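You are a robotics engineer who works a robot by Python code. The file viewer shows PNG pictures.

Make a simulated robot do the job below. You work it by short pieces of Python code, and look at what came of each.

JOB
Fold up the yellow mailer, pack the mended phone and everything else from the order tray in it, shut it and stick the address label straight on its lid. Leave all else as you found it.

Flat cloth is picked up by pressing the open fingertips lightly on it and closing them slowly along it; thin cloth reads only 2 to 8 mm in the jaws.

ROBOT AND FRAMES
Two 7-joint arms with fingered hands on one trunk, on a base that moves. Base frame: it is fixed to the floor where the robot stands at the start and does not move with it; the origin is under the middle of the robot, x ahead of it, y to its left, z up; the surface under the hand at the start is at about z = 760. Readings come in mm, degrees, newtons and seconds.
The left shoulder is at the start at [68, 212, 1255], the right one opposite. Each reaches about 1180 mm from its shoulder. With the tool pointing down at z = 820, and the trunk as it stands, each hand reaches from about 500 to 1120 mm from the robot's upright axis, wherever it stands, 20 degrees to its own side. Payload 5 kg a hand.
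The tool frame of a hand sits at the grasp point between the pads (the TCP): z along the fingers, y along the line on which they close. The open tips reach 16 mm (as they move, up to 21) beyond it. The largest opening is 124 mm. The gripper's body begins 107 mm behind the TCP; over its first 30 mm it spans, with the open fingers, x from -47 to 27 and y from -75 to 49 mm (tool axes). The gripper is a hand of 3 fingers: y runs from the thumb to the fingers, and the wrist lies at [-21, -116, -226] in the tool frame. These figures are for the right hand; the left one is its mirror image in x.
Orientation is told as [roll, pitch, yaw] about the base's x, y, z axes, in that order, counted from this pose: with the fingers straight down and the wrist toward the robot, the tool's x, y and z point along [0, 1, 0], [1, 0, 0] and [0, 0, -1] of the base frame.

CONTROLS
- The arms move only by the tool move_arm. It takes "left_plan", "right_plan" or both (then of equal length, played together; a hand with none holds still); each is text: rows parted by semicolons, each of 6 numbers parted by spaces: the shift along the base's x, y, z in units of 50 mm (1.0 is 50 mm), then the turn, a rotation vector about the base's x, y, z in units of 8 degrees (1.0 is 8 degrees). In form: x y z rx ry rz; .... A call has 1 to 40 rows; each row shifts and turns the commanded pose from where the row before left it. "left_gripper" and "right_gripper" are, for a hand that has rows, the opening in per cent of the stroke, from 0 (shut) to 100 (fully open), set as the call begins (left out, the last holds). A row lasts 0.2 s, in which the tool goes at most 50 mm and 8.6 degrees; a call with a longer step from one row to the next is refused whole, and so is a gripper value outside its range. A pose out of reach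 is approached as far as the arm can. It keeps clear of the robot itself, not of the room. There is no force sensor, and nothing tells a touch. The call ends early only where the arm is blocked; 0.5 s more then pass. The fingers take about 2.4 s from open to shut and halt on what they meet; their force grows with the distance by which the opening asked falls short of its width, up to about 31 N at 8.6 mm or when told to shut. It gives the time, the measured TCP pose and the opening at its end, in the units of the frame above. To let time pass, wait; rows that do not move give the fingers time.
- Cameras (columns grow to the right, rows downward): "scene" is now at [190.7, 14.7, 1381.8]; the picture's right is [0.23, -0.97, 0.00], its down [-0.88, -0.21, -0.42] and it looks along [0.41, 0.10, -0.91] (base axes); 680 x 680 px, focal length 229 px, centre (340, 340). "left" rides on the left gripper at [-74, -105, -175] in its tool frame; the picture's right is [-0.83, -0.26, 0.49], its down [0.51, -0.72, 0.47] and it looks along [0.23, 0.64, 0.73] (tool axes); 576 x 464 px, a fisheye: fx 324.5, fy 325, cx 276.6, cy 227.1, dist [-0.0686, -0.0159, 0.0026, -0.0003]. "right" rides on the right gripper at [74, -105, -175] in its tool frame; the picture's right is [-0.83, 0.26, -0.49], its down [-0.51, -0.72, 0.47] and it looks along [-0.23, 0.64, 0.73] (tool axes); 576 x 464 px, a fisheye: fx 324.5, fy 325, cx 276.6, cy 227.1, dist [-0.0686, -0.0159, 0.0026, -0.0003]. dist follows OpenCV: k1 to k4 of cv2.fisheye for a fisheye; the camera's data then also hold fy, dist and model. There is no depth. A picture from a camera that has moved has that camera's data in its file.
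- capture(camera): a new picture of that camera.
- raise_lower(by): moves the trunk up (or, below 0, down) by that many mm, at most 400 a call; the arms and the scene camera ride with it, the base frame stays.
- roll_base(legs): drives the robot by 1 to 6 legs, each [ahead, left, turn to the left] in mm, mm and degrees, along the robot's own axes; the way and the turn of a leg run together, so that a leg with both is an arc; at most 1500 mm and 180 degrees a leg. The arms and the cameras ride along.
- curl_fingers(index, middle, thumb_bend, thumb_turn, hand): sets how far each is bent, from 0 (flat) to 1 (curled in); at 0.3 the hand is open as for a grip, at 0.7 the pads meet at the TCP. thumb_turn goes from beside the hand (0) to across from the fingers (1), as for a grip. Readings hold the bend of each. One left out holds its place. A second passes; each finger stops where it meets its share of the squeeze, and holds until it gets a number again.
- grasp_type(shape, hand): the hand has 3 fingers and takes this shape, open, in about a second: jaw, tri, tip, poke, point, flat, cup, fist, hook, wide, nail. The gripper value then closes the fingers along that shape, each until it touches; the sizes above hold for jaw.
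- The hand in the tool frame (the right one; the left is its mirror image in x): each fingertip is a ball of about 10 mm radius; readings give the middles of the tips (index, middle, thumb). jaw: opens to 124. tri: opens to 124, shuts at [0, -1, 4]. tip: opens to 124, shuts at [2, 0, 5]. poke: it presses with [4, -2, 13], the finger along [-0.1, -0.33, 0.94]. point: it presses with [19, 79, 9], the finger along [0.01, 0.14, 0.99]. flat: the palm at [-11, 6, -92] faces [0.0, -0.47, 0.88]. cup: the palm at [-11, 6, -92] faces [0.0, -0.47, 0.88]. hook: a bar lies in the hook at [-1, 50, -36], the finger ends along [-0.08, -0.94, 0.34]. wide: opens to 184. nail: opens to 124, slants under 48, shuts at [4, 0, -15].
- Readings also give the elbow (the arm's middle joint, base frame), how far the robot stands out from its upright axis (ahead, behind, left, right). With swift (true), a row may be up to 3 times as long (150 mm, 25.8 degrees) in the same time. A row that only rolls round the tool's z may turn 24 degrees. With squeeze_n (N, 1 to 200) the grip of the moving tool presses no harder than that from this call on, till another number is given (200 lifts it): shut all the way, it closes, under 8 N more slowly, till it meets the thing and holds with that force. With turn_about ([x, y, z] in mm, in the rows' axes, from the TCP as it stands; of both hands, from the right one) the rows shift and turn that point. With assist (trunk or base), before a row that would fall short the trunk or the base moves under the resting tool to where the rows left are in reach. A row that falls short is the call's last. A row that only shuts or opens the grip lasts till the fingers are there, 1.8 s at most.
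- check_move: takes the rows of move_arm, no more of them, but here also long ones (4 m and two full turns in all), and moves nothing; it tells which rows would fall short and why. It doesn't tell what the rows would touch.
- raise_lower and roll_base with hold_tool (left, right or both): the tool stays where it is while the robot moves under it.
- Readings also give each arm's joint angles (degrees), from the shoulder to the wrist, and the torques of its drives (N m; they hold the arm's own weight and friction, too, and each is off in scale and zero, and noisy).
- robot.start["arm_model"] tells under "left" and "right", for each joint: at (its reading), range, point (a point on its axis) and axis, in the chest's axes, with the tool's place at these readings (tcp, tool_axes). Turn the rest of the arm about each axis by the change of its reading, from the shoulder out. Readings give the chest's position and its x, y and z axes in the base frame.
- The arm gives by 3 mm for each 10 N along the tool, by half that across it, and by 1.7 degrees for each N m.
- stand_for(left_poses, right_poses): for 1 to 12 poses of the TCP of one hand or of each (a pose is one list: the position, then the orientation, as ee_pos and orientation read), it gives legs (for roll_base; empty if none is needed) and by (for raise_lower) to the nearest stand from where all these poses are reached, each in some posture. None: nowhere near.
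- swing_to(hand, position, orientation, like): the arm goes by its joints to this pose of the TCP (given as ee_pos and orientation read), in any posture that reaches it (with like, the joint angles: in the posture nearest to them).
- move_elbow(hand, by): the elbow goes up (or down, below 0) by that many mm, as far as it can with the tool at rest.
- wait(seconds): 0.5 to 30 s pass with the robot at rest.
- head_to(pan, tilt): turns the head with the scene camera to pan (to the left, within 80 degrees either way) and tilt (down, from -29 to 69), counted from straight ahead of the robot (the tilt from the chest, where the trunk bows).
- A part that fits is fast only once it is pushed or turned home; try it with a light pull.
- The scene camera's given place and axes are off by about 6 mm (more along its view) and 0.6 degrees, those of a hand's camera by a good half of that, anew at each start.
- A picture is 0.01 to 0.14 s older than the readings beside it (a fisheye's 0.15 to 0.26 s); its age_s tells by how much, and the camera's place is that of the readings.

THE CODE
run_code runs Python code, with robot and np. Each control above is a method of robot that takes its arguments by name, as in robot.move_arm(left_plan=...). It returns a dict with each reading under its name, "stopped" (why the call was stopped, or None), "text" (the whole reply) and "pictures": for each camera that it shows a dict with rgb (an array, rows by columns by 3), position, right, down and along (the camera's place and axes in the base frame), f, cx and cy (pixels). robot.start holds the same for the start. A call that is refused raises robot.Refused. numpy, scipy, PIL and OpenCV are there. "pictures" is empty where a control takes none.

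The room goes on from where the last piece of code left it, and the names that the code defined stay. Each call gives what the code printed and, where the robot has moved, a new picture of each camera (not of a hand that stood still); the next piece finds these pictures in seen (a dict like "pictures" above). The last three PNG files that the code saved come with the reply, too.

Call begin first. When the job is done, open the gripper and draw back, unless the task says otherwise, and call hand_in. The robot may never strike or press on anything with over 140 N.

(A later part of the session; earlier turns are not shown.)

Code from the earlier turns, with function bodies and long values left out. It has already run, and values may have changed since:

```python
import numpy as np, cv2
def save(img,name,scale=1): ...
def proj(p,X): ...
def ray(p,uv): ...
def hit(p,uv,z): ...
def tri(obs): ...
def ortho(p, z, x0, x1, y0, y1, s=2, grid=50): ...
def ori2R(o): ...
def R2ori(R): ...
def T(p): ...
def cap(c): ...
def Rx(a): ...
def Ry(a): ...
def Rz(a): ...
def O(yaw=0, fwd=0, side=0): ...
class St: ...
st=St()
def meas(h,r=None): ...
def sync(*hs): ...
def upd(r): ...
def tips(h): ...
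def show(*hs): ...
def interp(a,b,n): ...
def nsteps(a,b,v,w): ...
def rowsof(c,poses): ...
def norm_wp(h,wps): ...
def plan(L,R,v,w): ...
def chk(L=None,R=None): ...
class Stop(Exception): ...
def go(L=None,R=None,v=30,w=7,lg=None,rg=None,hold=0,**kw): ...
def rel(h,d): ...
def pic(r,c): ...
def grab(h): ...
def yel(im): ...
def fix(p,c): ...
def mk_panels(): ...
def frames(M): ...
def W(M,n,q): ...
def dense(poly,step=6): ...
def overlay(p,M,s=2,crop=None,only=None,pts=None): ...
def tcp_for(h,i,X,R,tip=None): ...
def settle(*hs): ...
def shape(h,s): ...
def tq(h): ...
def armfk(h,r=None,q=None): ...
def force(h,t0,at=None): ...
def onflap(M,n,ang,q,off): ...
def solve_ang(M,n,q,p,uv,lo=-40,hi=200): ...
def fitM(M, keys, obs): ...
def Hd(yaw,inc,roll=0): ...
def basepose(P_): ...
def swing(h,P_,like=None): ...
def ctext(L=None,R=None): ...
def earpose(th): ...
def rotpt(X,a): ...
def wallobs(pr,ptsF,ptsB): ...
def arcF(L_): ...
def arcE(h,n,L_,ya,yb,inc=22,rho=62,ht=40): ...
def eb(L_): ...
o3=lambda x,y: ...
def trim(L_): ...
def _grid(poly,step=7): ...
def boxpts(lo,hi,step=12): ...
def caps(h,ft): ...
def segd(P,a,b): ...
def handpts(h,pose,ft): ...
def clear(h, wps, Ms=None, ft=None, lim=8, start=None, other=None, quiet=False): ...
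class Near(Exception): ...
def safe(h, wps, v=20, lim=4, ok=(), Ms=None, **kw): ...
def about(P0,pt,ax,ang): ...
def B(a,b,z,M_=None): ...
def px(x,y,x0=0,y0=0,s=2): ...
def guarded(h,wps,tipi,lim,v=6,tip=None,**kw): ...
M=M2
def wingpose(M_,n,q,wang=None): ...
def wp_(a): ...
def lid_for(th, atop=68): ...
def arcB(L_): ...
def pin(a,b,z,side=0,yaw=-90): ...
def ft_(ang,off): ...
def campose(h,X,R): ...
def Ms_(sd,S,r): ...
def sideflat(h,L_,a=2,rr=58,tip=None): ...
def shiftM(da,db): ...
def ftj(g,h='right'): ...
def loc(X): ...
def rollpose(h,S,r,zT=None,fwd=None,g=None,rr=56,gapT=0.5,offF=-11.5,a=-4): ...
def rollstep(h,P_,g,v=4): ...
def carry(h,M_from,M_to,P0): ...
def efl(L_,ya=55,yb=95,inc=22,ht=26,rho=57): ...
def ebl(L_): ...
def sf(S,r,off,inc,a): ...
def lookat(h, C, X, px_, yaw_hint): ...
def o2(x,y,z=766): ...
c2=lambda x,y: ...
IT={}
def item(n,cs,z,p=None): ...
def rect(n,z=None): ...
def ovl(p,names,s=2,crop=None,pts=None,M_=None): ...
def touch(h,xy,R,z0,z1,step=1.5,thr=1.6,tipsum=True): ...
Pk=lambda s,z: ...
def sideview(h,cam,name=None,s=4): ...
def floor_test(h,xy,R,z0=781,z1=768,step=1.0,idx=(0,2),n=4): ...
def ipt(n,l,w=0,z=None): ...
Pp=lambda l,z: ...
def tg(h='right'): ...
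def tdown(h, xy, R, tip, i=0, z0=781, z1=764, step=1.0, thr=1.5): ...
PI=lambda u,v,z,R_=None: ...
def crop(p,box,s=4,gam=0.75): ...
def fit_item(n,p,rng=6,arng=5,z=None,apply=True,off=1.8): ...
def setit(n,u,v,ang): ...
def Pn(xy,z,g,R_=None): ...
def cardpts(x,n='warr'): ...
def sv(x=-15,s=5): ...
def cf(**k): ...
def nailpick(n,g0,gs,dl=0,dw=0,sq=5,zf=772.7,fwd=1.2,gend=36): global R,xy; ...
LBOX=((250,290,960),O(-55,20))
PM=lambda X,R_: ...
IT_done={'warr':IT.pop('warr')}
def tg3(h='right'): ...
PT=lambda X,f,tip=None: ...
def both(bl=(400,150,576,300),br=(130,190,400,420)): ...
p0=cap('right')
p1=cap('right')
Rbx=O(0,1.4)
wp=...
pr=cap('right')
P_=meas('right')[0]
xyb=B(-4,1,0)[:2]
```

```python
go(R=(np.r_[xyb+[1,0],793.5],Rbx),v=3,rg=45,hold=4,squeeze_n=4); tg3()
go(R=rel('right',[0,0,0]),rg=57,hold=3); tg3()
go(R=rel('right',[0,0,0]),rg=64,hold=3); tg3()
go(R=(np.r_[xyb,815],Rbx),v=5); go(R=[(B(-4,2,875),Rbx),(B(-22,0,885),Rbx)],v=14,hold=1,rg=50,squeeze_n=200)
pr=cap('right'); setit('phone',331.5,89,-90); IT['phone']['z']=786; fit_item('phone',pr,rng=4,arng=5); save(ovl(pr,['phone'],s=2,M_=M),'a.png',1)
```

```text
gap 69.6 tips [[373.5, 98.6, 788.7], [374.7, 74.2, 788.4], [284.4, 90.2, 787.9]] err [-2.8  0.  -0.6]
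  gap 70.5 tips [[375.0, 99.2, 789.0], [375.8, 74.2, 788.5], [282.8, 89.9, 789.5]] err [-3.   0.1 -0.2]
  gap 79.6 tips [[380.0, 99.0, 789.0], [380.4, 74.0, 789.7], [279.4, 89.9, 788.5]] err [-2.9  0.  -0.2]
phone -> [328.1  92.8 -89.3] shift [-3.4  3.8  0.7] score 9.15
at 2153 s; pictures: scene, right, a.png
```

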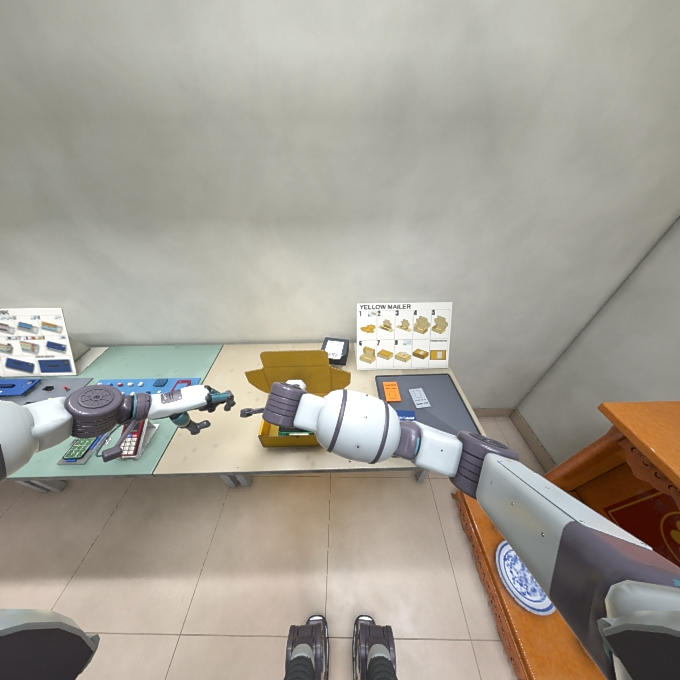

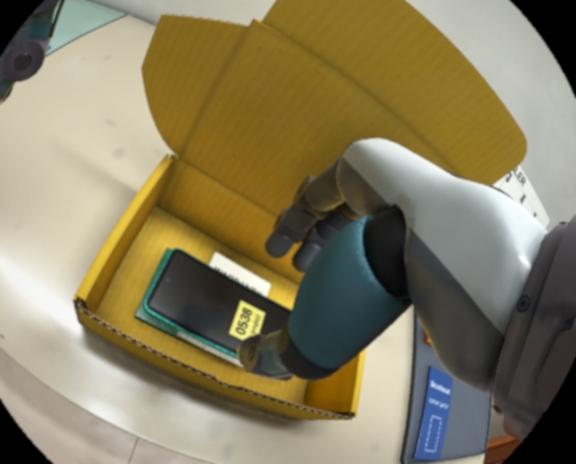

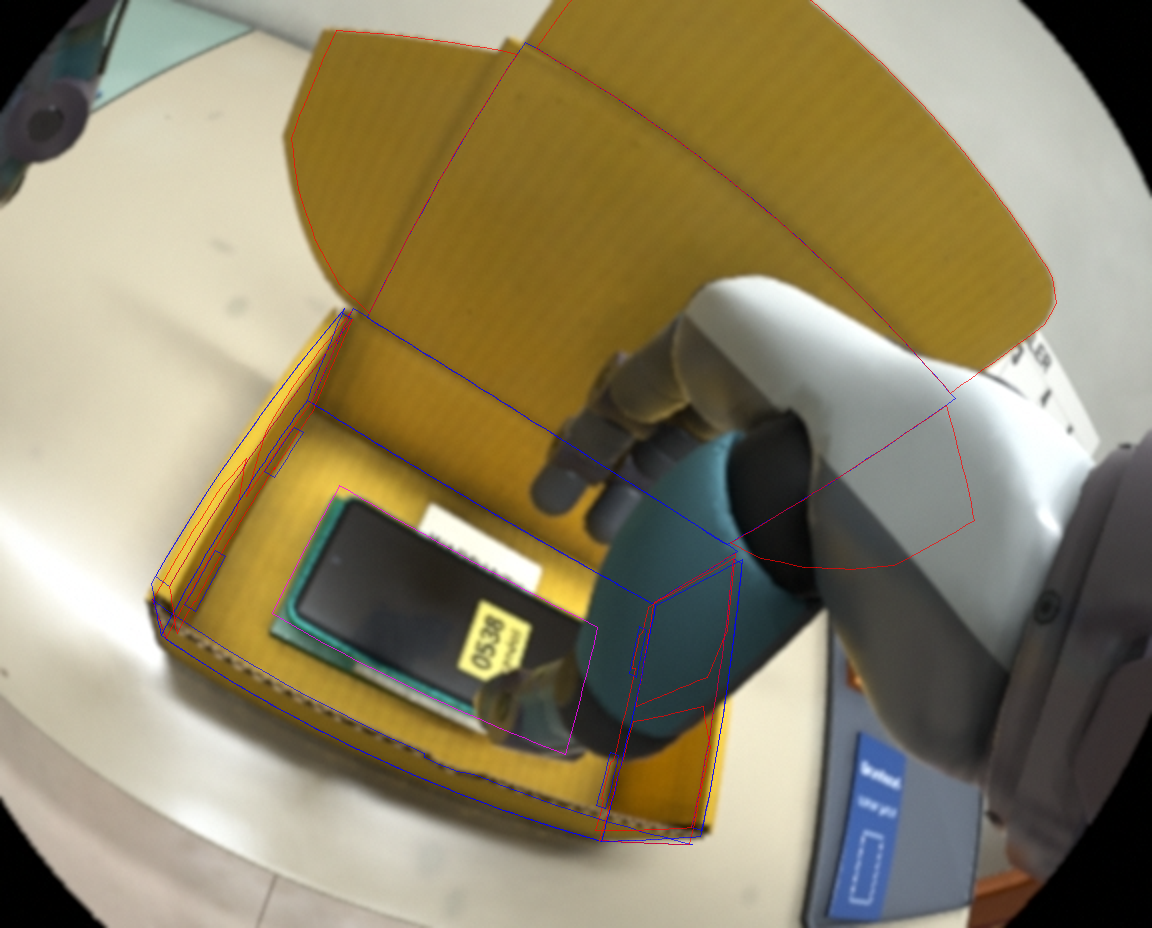

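```python
IT_done['phone']=IT.pop('phone')
safe('right',[((312,-160,885),Rbx),((320,-260,870),O(30,1.2)),((310,-295,850),O(86.6,1.2))],v=25,lim=8)
shape('right','nail'); go(R=rel('right',[0,0,0]),rg=57,hold=10,squeeze_n=200); tg()
LG=((265,-115,825),O(-45,48))
safe('left',[((250,60,995),O(-50,25)),((255,-100,930),O(-45,42)),LG],v=30,lim=12)
pr=cap('right'); fit_item('guard',pr,rng=4,arng=1.7); setit('bag',443,-372,5); fit_item('bag',pr,rng=8,arng=5); fit_item('cable',pr,rng=2,arng=1.7,apply=False)
save(ovl(pr,IT,s=2),'a.png',1)
```

```text
gap 70.8 tips [[310.8, -248.6, 848.1], [304.2, -340.1, 846.7]] err [-2.4  0.8  1.2]
guard -> [ 301.9 -292.4   -3.6] shift [-6.3  1.  -0.2] score 6.71
bag -> [ 449.5 -373.4    7.7] shift [ 6.5 -1.4  2.7] score 10.66
cable -> [ 478.3 -267.1    1.2] shift [ 0.7 -1.5 -0.7] score 7.22
at 2167 s; pictures: scene, right, left, a.png
```

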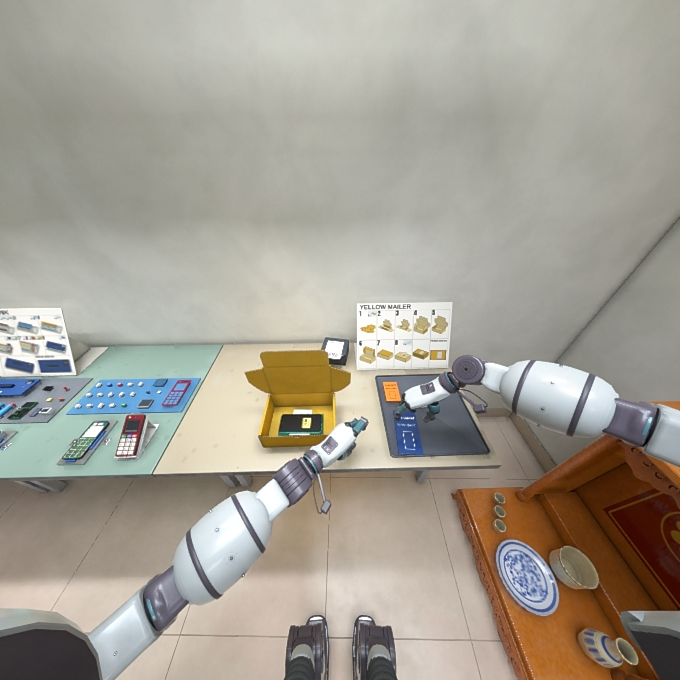

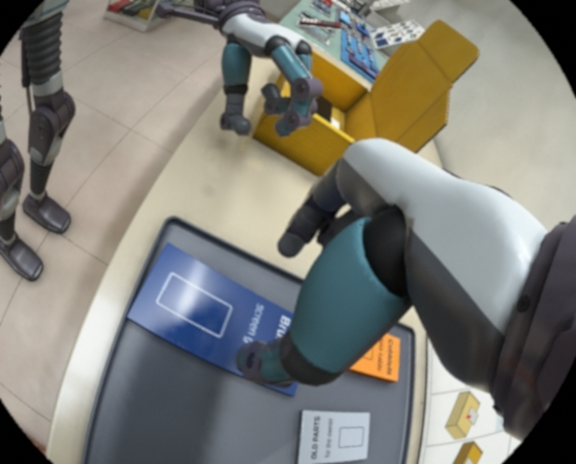

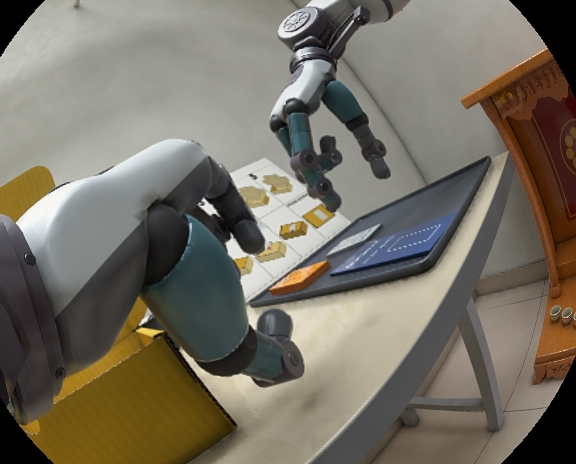

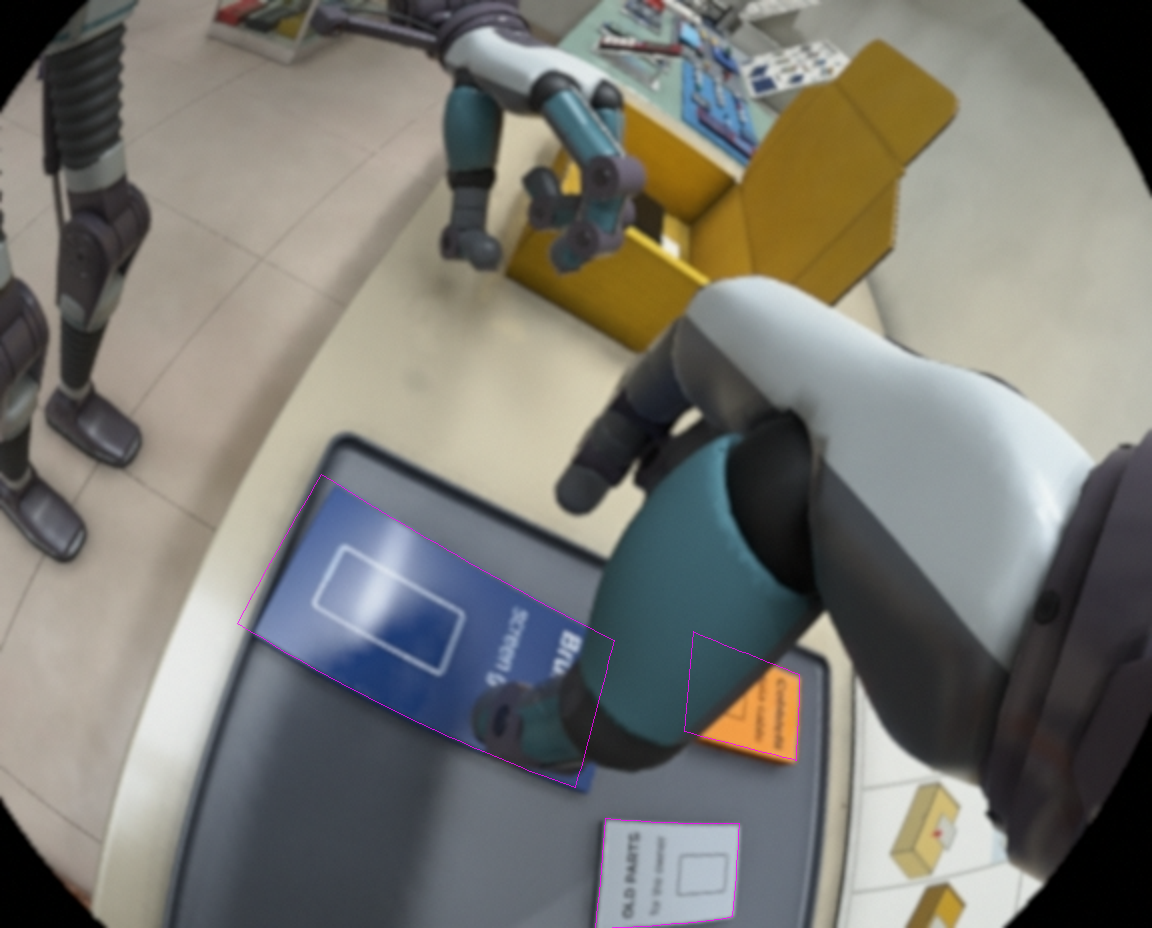

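```python
setit('guard',308.5,-292.8,-3.6)
R=O(86.4,1.0); xy=ipt('guard',-1.5,0)
go(R=Pn(xy,790,57),v=10,hold=1); tg()
xy=xy-(meas('right')[0]-st.cmd['right'][0])[:2]*0.7
for z in (781,777,775,773): go(R=Pn(xy,z,57),v=3); print(z,end=''); tg()
def both2(): return both((330,150,510,300),(150,190,400,420))
a=both2()
for g,gz in ((54,54),(51,51.0),(48,50)):
    go(R=Pn(xy,773,int(gz)),rg=g,v=1.5,hold=2,squeeze_n=25); print('g',g,end=''); tg()
save(np.vstack([a,both2()]),'a.png',1)
```

```text
gap 70.8 tips [[308.4, -245.2, 791.4], [302.0, -336.7, 790.8]] err [-1.7  1.4  1.3]
781  gap 70.8 tips [[309.1, -245.7, 783.6], [302.6, -337.3, 783.0]] err [-2.2  1.9  2.5]
777  gap 70.8 tips [[308.5, -244.9, 778.4], [302.1, -336.5, 777.8]] err [-2.8  2.7  1.3]
775  gap 70.8 tips [[310.0, -246.2, 776.9], [303.5, -337.8, 776.5]] err [-1.3  1.4  1.9]
773  gap 70.8 tips [[309.1, -246.5, 776.7], [303.9, -337.7, 777.1]] err [-2.2  1.2  3.8]
g 54  gap 70.8 tips [[309.1, -251.1, 777.2], [304.7, -335.8, 776.6]] err [-1.7  1.6  6.4]
g 51  gap 70.7 tips [[309.1, -252.5, 778.0], [305.5, -330.8, 778.1]] err [-1.   2.1 11.3]
g 48  gap 70.8 tips [[308.9, -252.0, 777.3], [304.4, -330.6, 776.9]] err [-2.2  2.6 11.7]
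at 2175 s; pictures: scene, right, a.png
```

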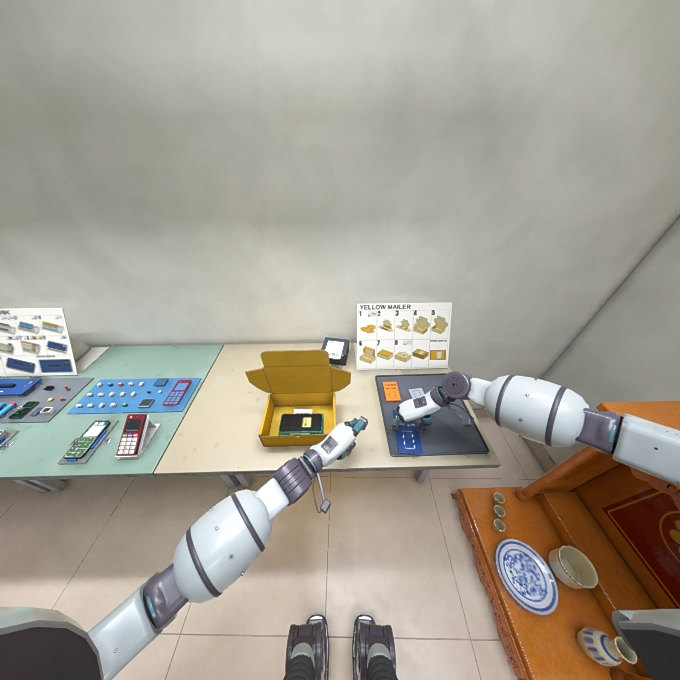

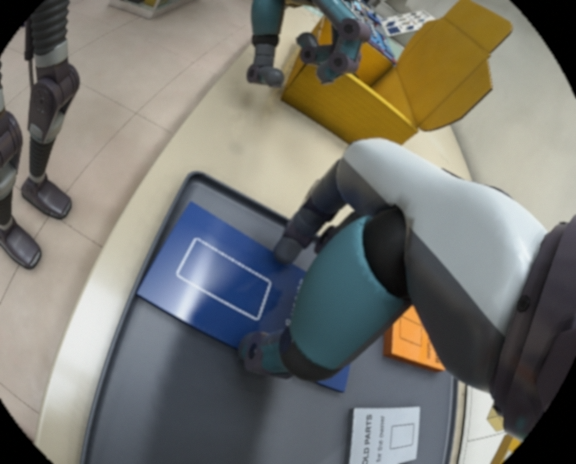

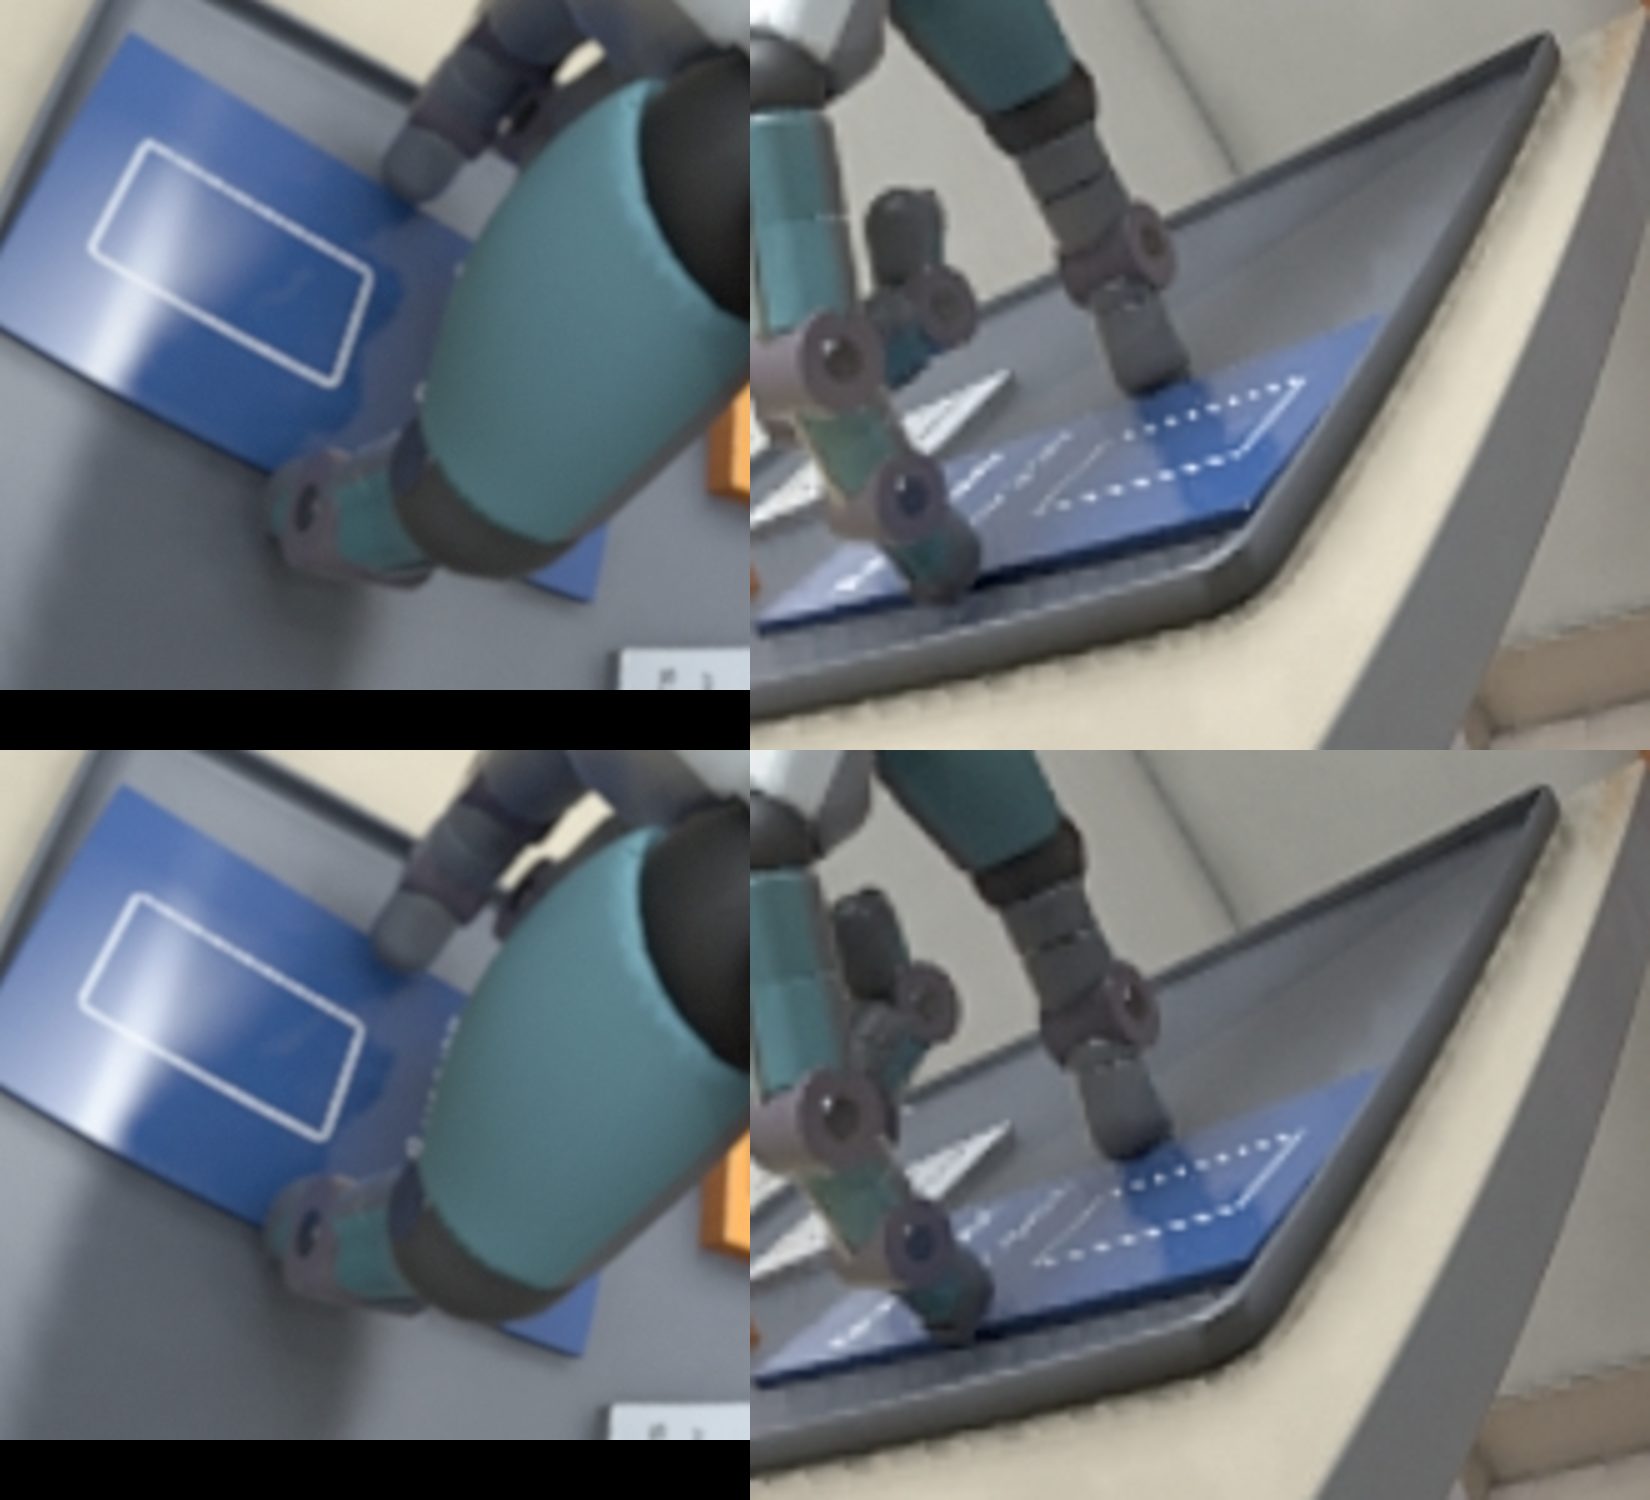

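```python
go(R=rel('right',[0,0,9]),v=4,rg=58,hold=3); tg()
go(R=rel('right',[0,0,25]),v=8,hold=1,squeeze_n=200); tg()
pr=cap('right'); save(np.array(ortho(pr,767.5,200,420,-400,-200,4,grid=20)),'a.png',1)
```

```text
gap 71.3 tips [[309.4, -250.7, 777.9], [305.3, -330.2, 778.2]] err [-1.4  3.   4.3]
  gap 71.7 tips [[309.6, -247.4, 800.6], [304.5, -338.4, 799.3]] err [-2.4  0.5  1.3]
at 2178 s; pictures: scene, right, a.png
```

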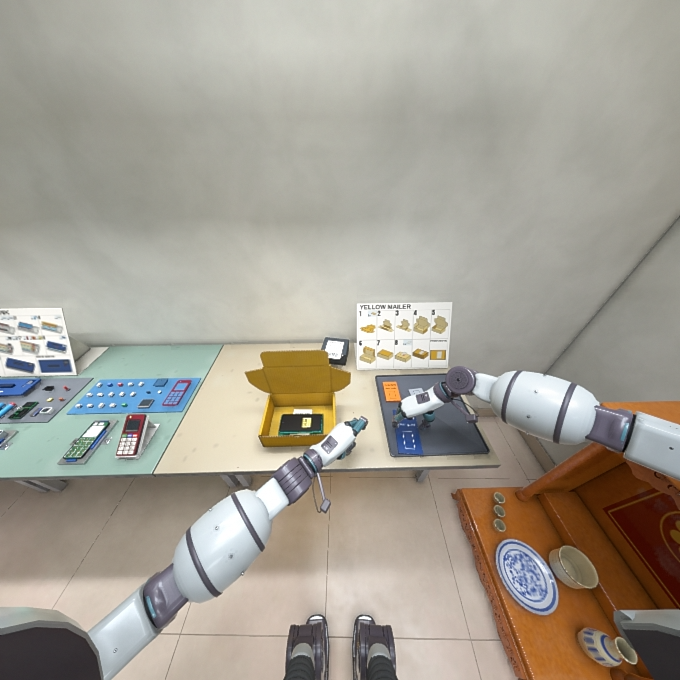

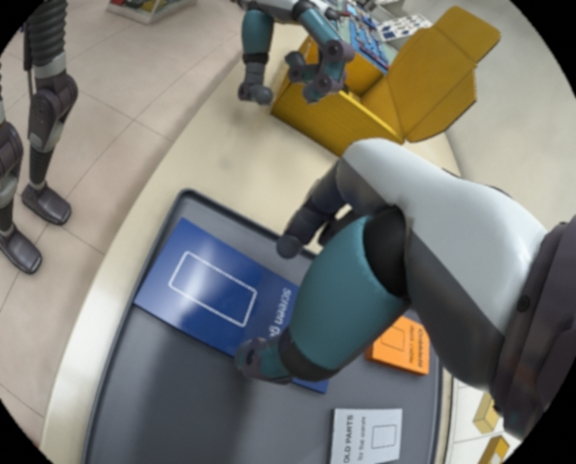

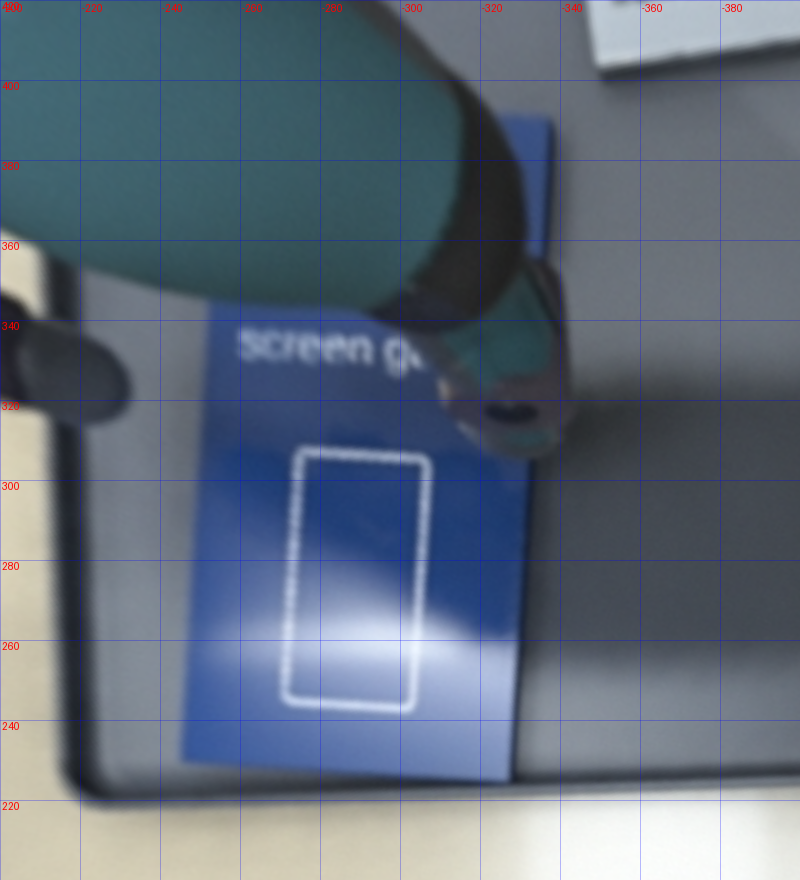

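```python
setit('guard',310.3,-291.8,-3.6); IT['guard'].update(L=166.,W=82.)
go(R=rel('right',[0,0,25]),rg=36,hold=6,squeeze_n=200); go(R=rel('right',[0,0,0]),rg=41,hold=5); print(st.r['right_fingertips'])
upd(robot.curl_fingers(thumb_bend=0.335,thumb_turn=1,hand='right')); upd(robot.wait(seconds=2.0)); print(st.r['right_fingertips'],st.r['right_bend'])
TI=np.array(st.r['right_fingertips'][0]); TT=np.array(st.r['right_fingertips'][2])
yawp=86.4-1.0; f0=-np.degrees(np.arctan((TT[2]-TI[2]+0.2)/(TI[1]+62))); print(f0)
ixy=ipt('guard',-1,41+11.5)
go(R=PT(np.r_[ixy,795],f0,TI),v=10,w=3,hold=1); tg(); ixy=ixy-(tips('right')[0,:2]-ixy)*0.8
zc=tdown('right',ixy,O(yawp,f0),TI,z0=781); tg()
save(both2(),'a.png',1)
```

```text
[[2.7, 34.6, -11.7], [-13.3, -4.6, -56.8], [3.0, -35.8, -13.6]]
[[2.7, 34.6, -11.7], [-13.3, -4.6, -56.8], [-0.7, -67.6, 3.9]] [0.61, 0.93, 0.33, 0.98]
-9.28910741304938
  gap 89.5 tips [[311.6, -237.7, 794.9], [307.0, -341.0, 795.9]] err [-0.9  1.6 -0.1]
down [(781, 781.5), (780.0, 780.7), (779.0, 780.0), (778.0, 778.6), (777.0, 778.7), (776.0, 777.4), (775.0, 776.3), (774.0, 776.1), (773.0, 775.8)]
  gap 88.7 tips [[312.1, -237.7, 775.8], [307.3, -341.0, 776.2]] err [-1.2  3.   2.6]
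at 2191 s; pictures: scene, right, a.png
```

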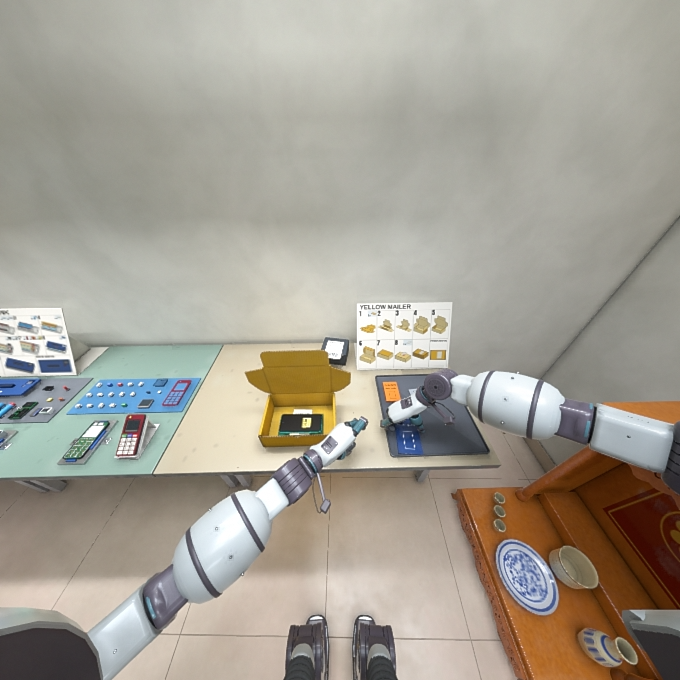

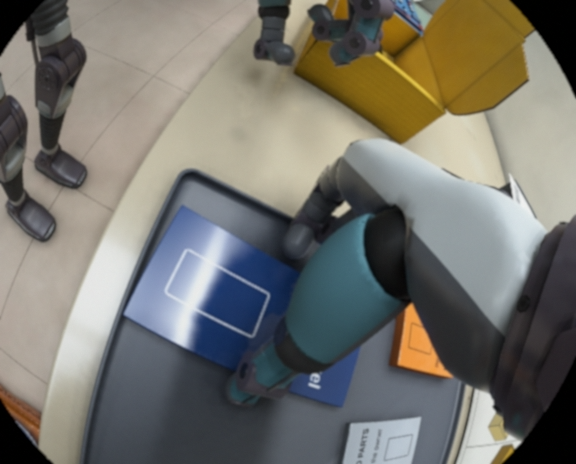

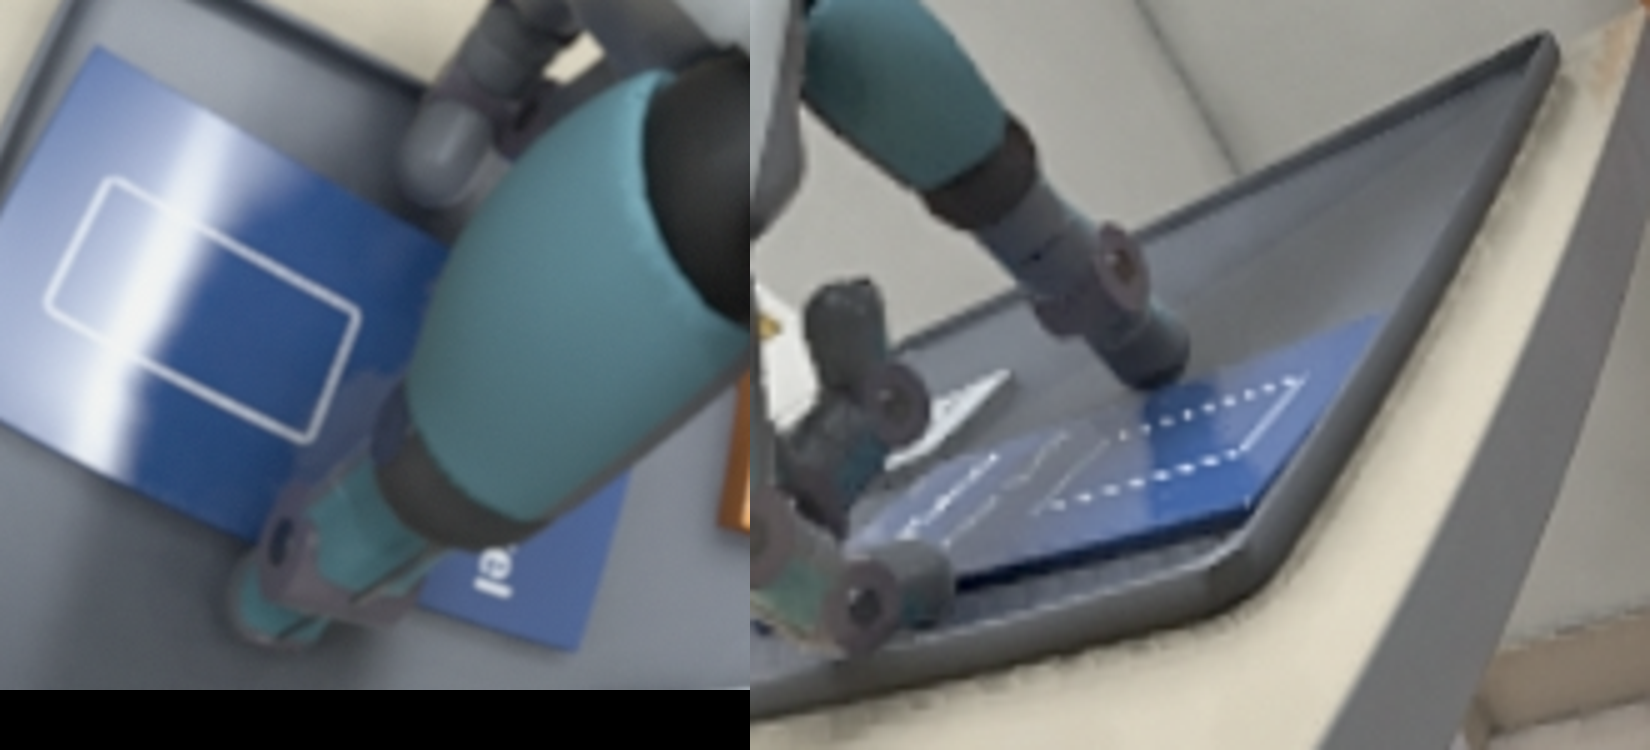

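```python
ixy=ixy+[1,-22]
go(R=PT(np.r_[ixy,774],f0,TI),v=3,hold=1); tg()
upd(robot.curl_fingers(thumb_bend=0.365,thumb_turn=1,hand='right')); tg()
go(R=PT(np.r_[ixy,772.8],f0,TI),v=3,hold=0,squeeze_n=8); tg(); a=both2()
upd(robot.curl_fingers(thumb_bend=0.6,thumb_turn=1,hand='right')); print(st.r['right_fingertips'],st.r['right_bend']); tg()
upd(robot.wait(seconds=1)); print(st.r['right_fingertips'],st.r['right_bend']); tg()
save(np.vstack([a,both2()]),'a.png',1)
```

```text
gap 89.3 tips [[312.5, -261.8, 774.4], [307.9, -365.1, 775.4]] err [-1.8  0.8  0.4]
  gap 85.8 tips [[312.5, -261.8, 774.4], [307.9, -361.3, 775.0]] err [-1.8  0.8  0.4]
  gap 85.4 tips [[312.7, -261.0, 773.6], [307.2, -360.4, 773.9]] err [-1.6  1.6  0.8]
[[2.4, 36.9, -11.9], [-13.3, -4.6, -56.8], [1.4, -57.4, 5.3]] [0.59, 0.93, 0.34, 1.0]
  gap 80.6 tips [[312.5, -260.9, 775.3], [306.2, -356.6, 774.2]] err [-2.2 -0.6  3. ]
[[2.4, 36.9, -11.9], [-13.3, -4.6, -56.8], [1.4, -57.4, 5.3]] [0.59, 0.93, 0.34, 1.0]
  gap 80.6 tips [[312.5, -260.9, 775.4], [306.3, -356.5, 774.3]] err [-2.1 -0.5  3.1]
at 2196 s; pictures: scene, right, a.png
```

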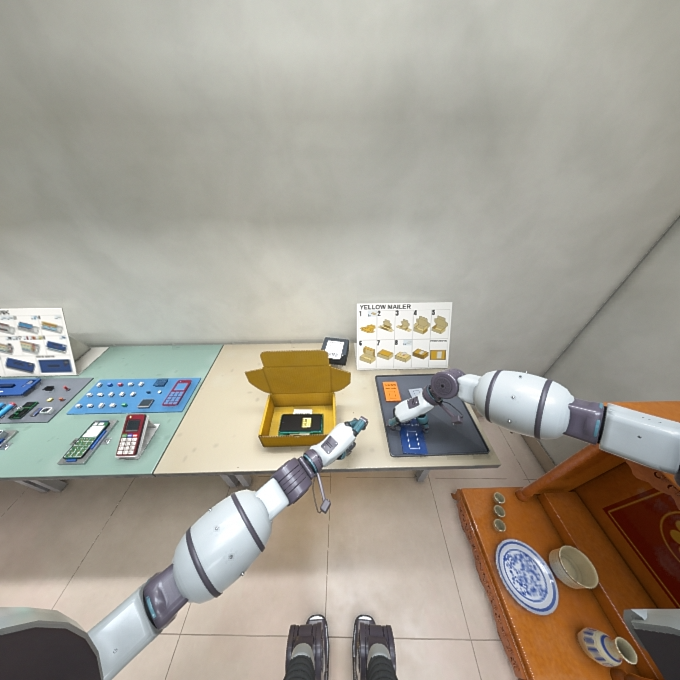

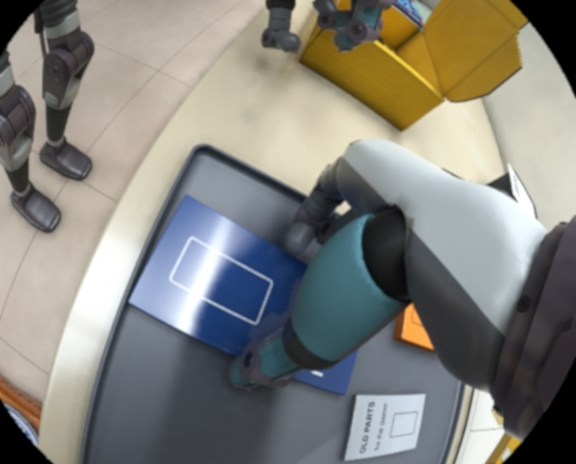

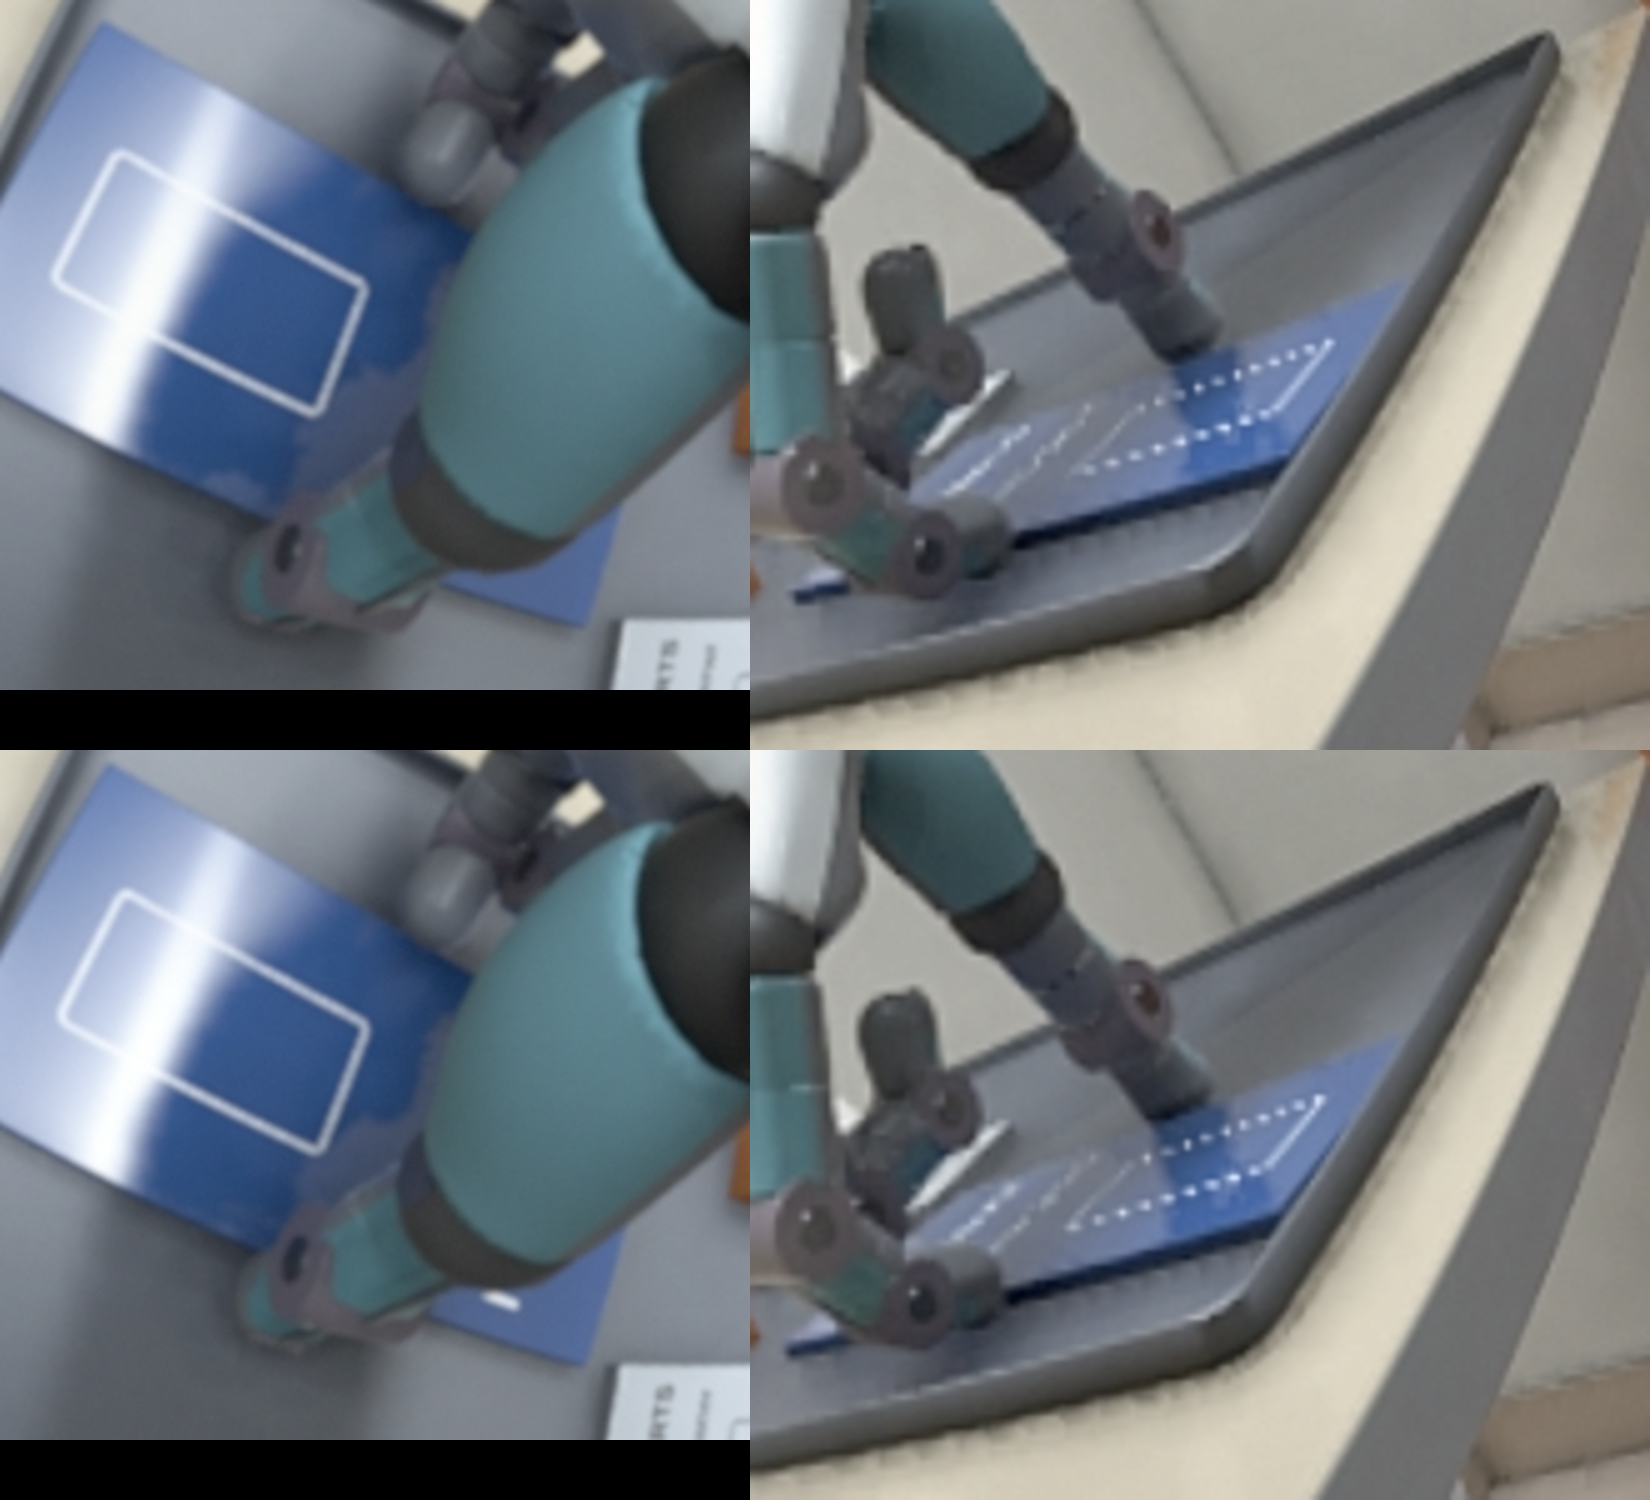

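```python
TT2=np.array(st.r['right_fingertips'][2]); P0=st.cmd['right']; piv=P0[0]+P0[1]@TT2; print(piv)
ims=[]
for df in (4,10):
    go(R=PT(piv,f0+df,TT2),w=1.2,hold=1); tg(); ims.append(both2())
save(np.vstack(ims),'a.png',1)
```

```text
[ 308.2 -356.   770.9]
  gap 80.5 tips [[312.9, -260.1, 780.4], [306.5, -355.0, 773.5]] err [-2.3 -0.6  2.2]
  gap 79.8 tips [[313.6, -262.1, 790.6], [306.9, -354.9, 773.1]] err [-1.6 -1.3  2.3]
at 2199 s; pictures: scene, right, a.png
```

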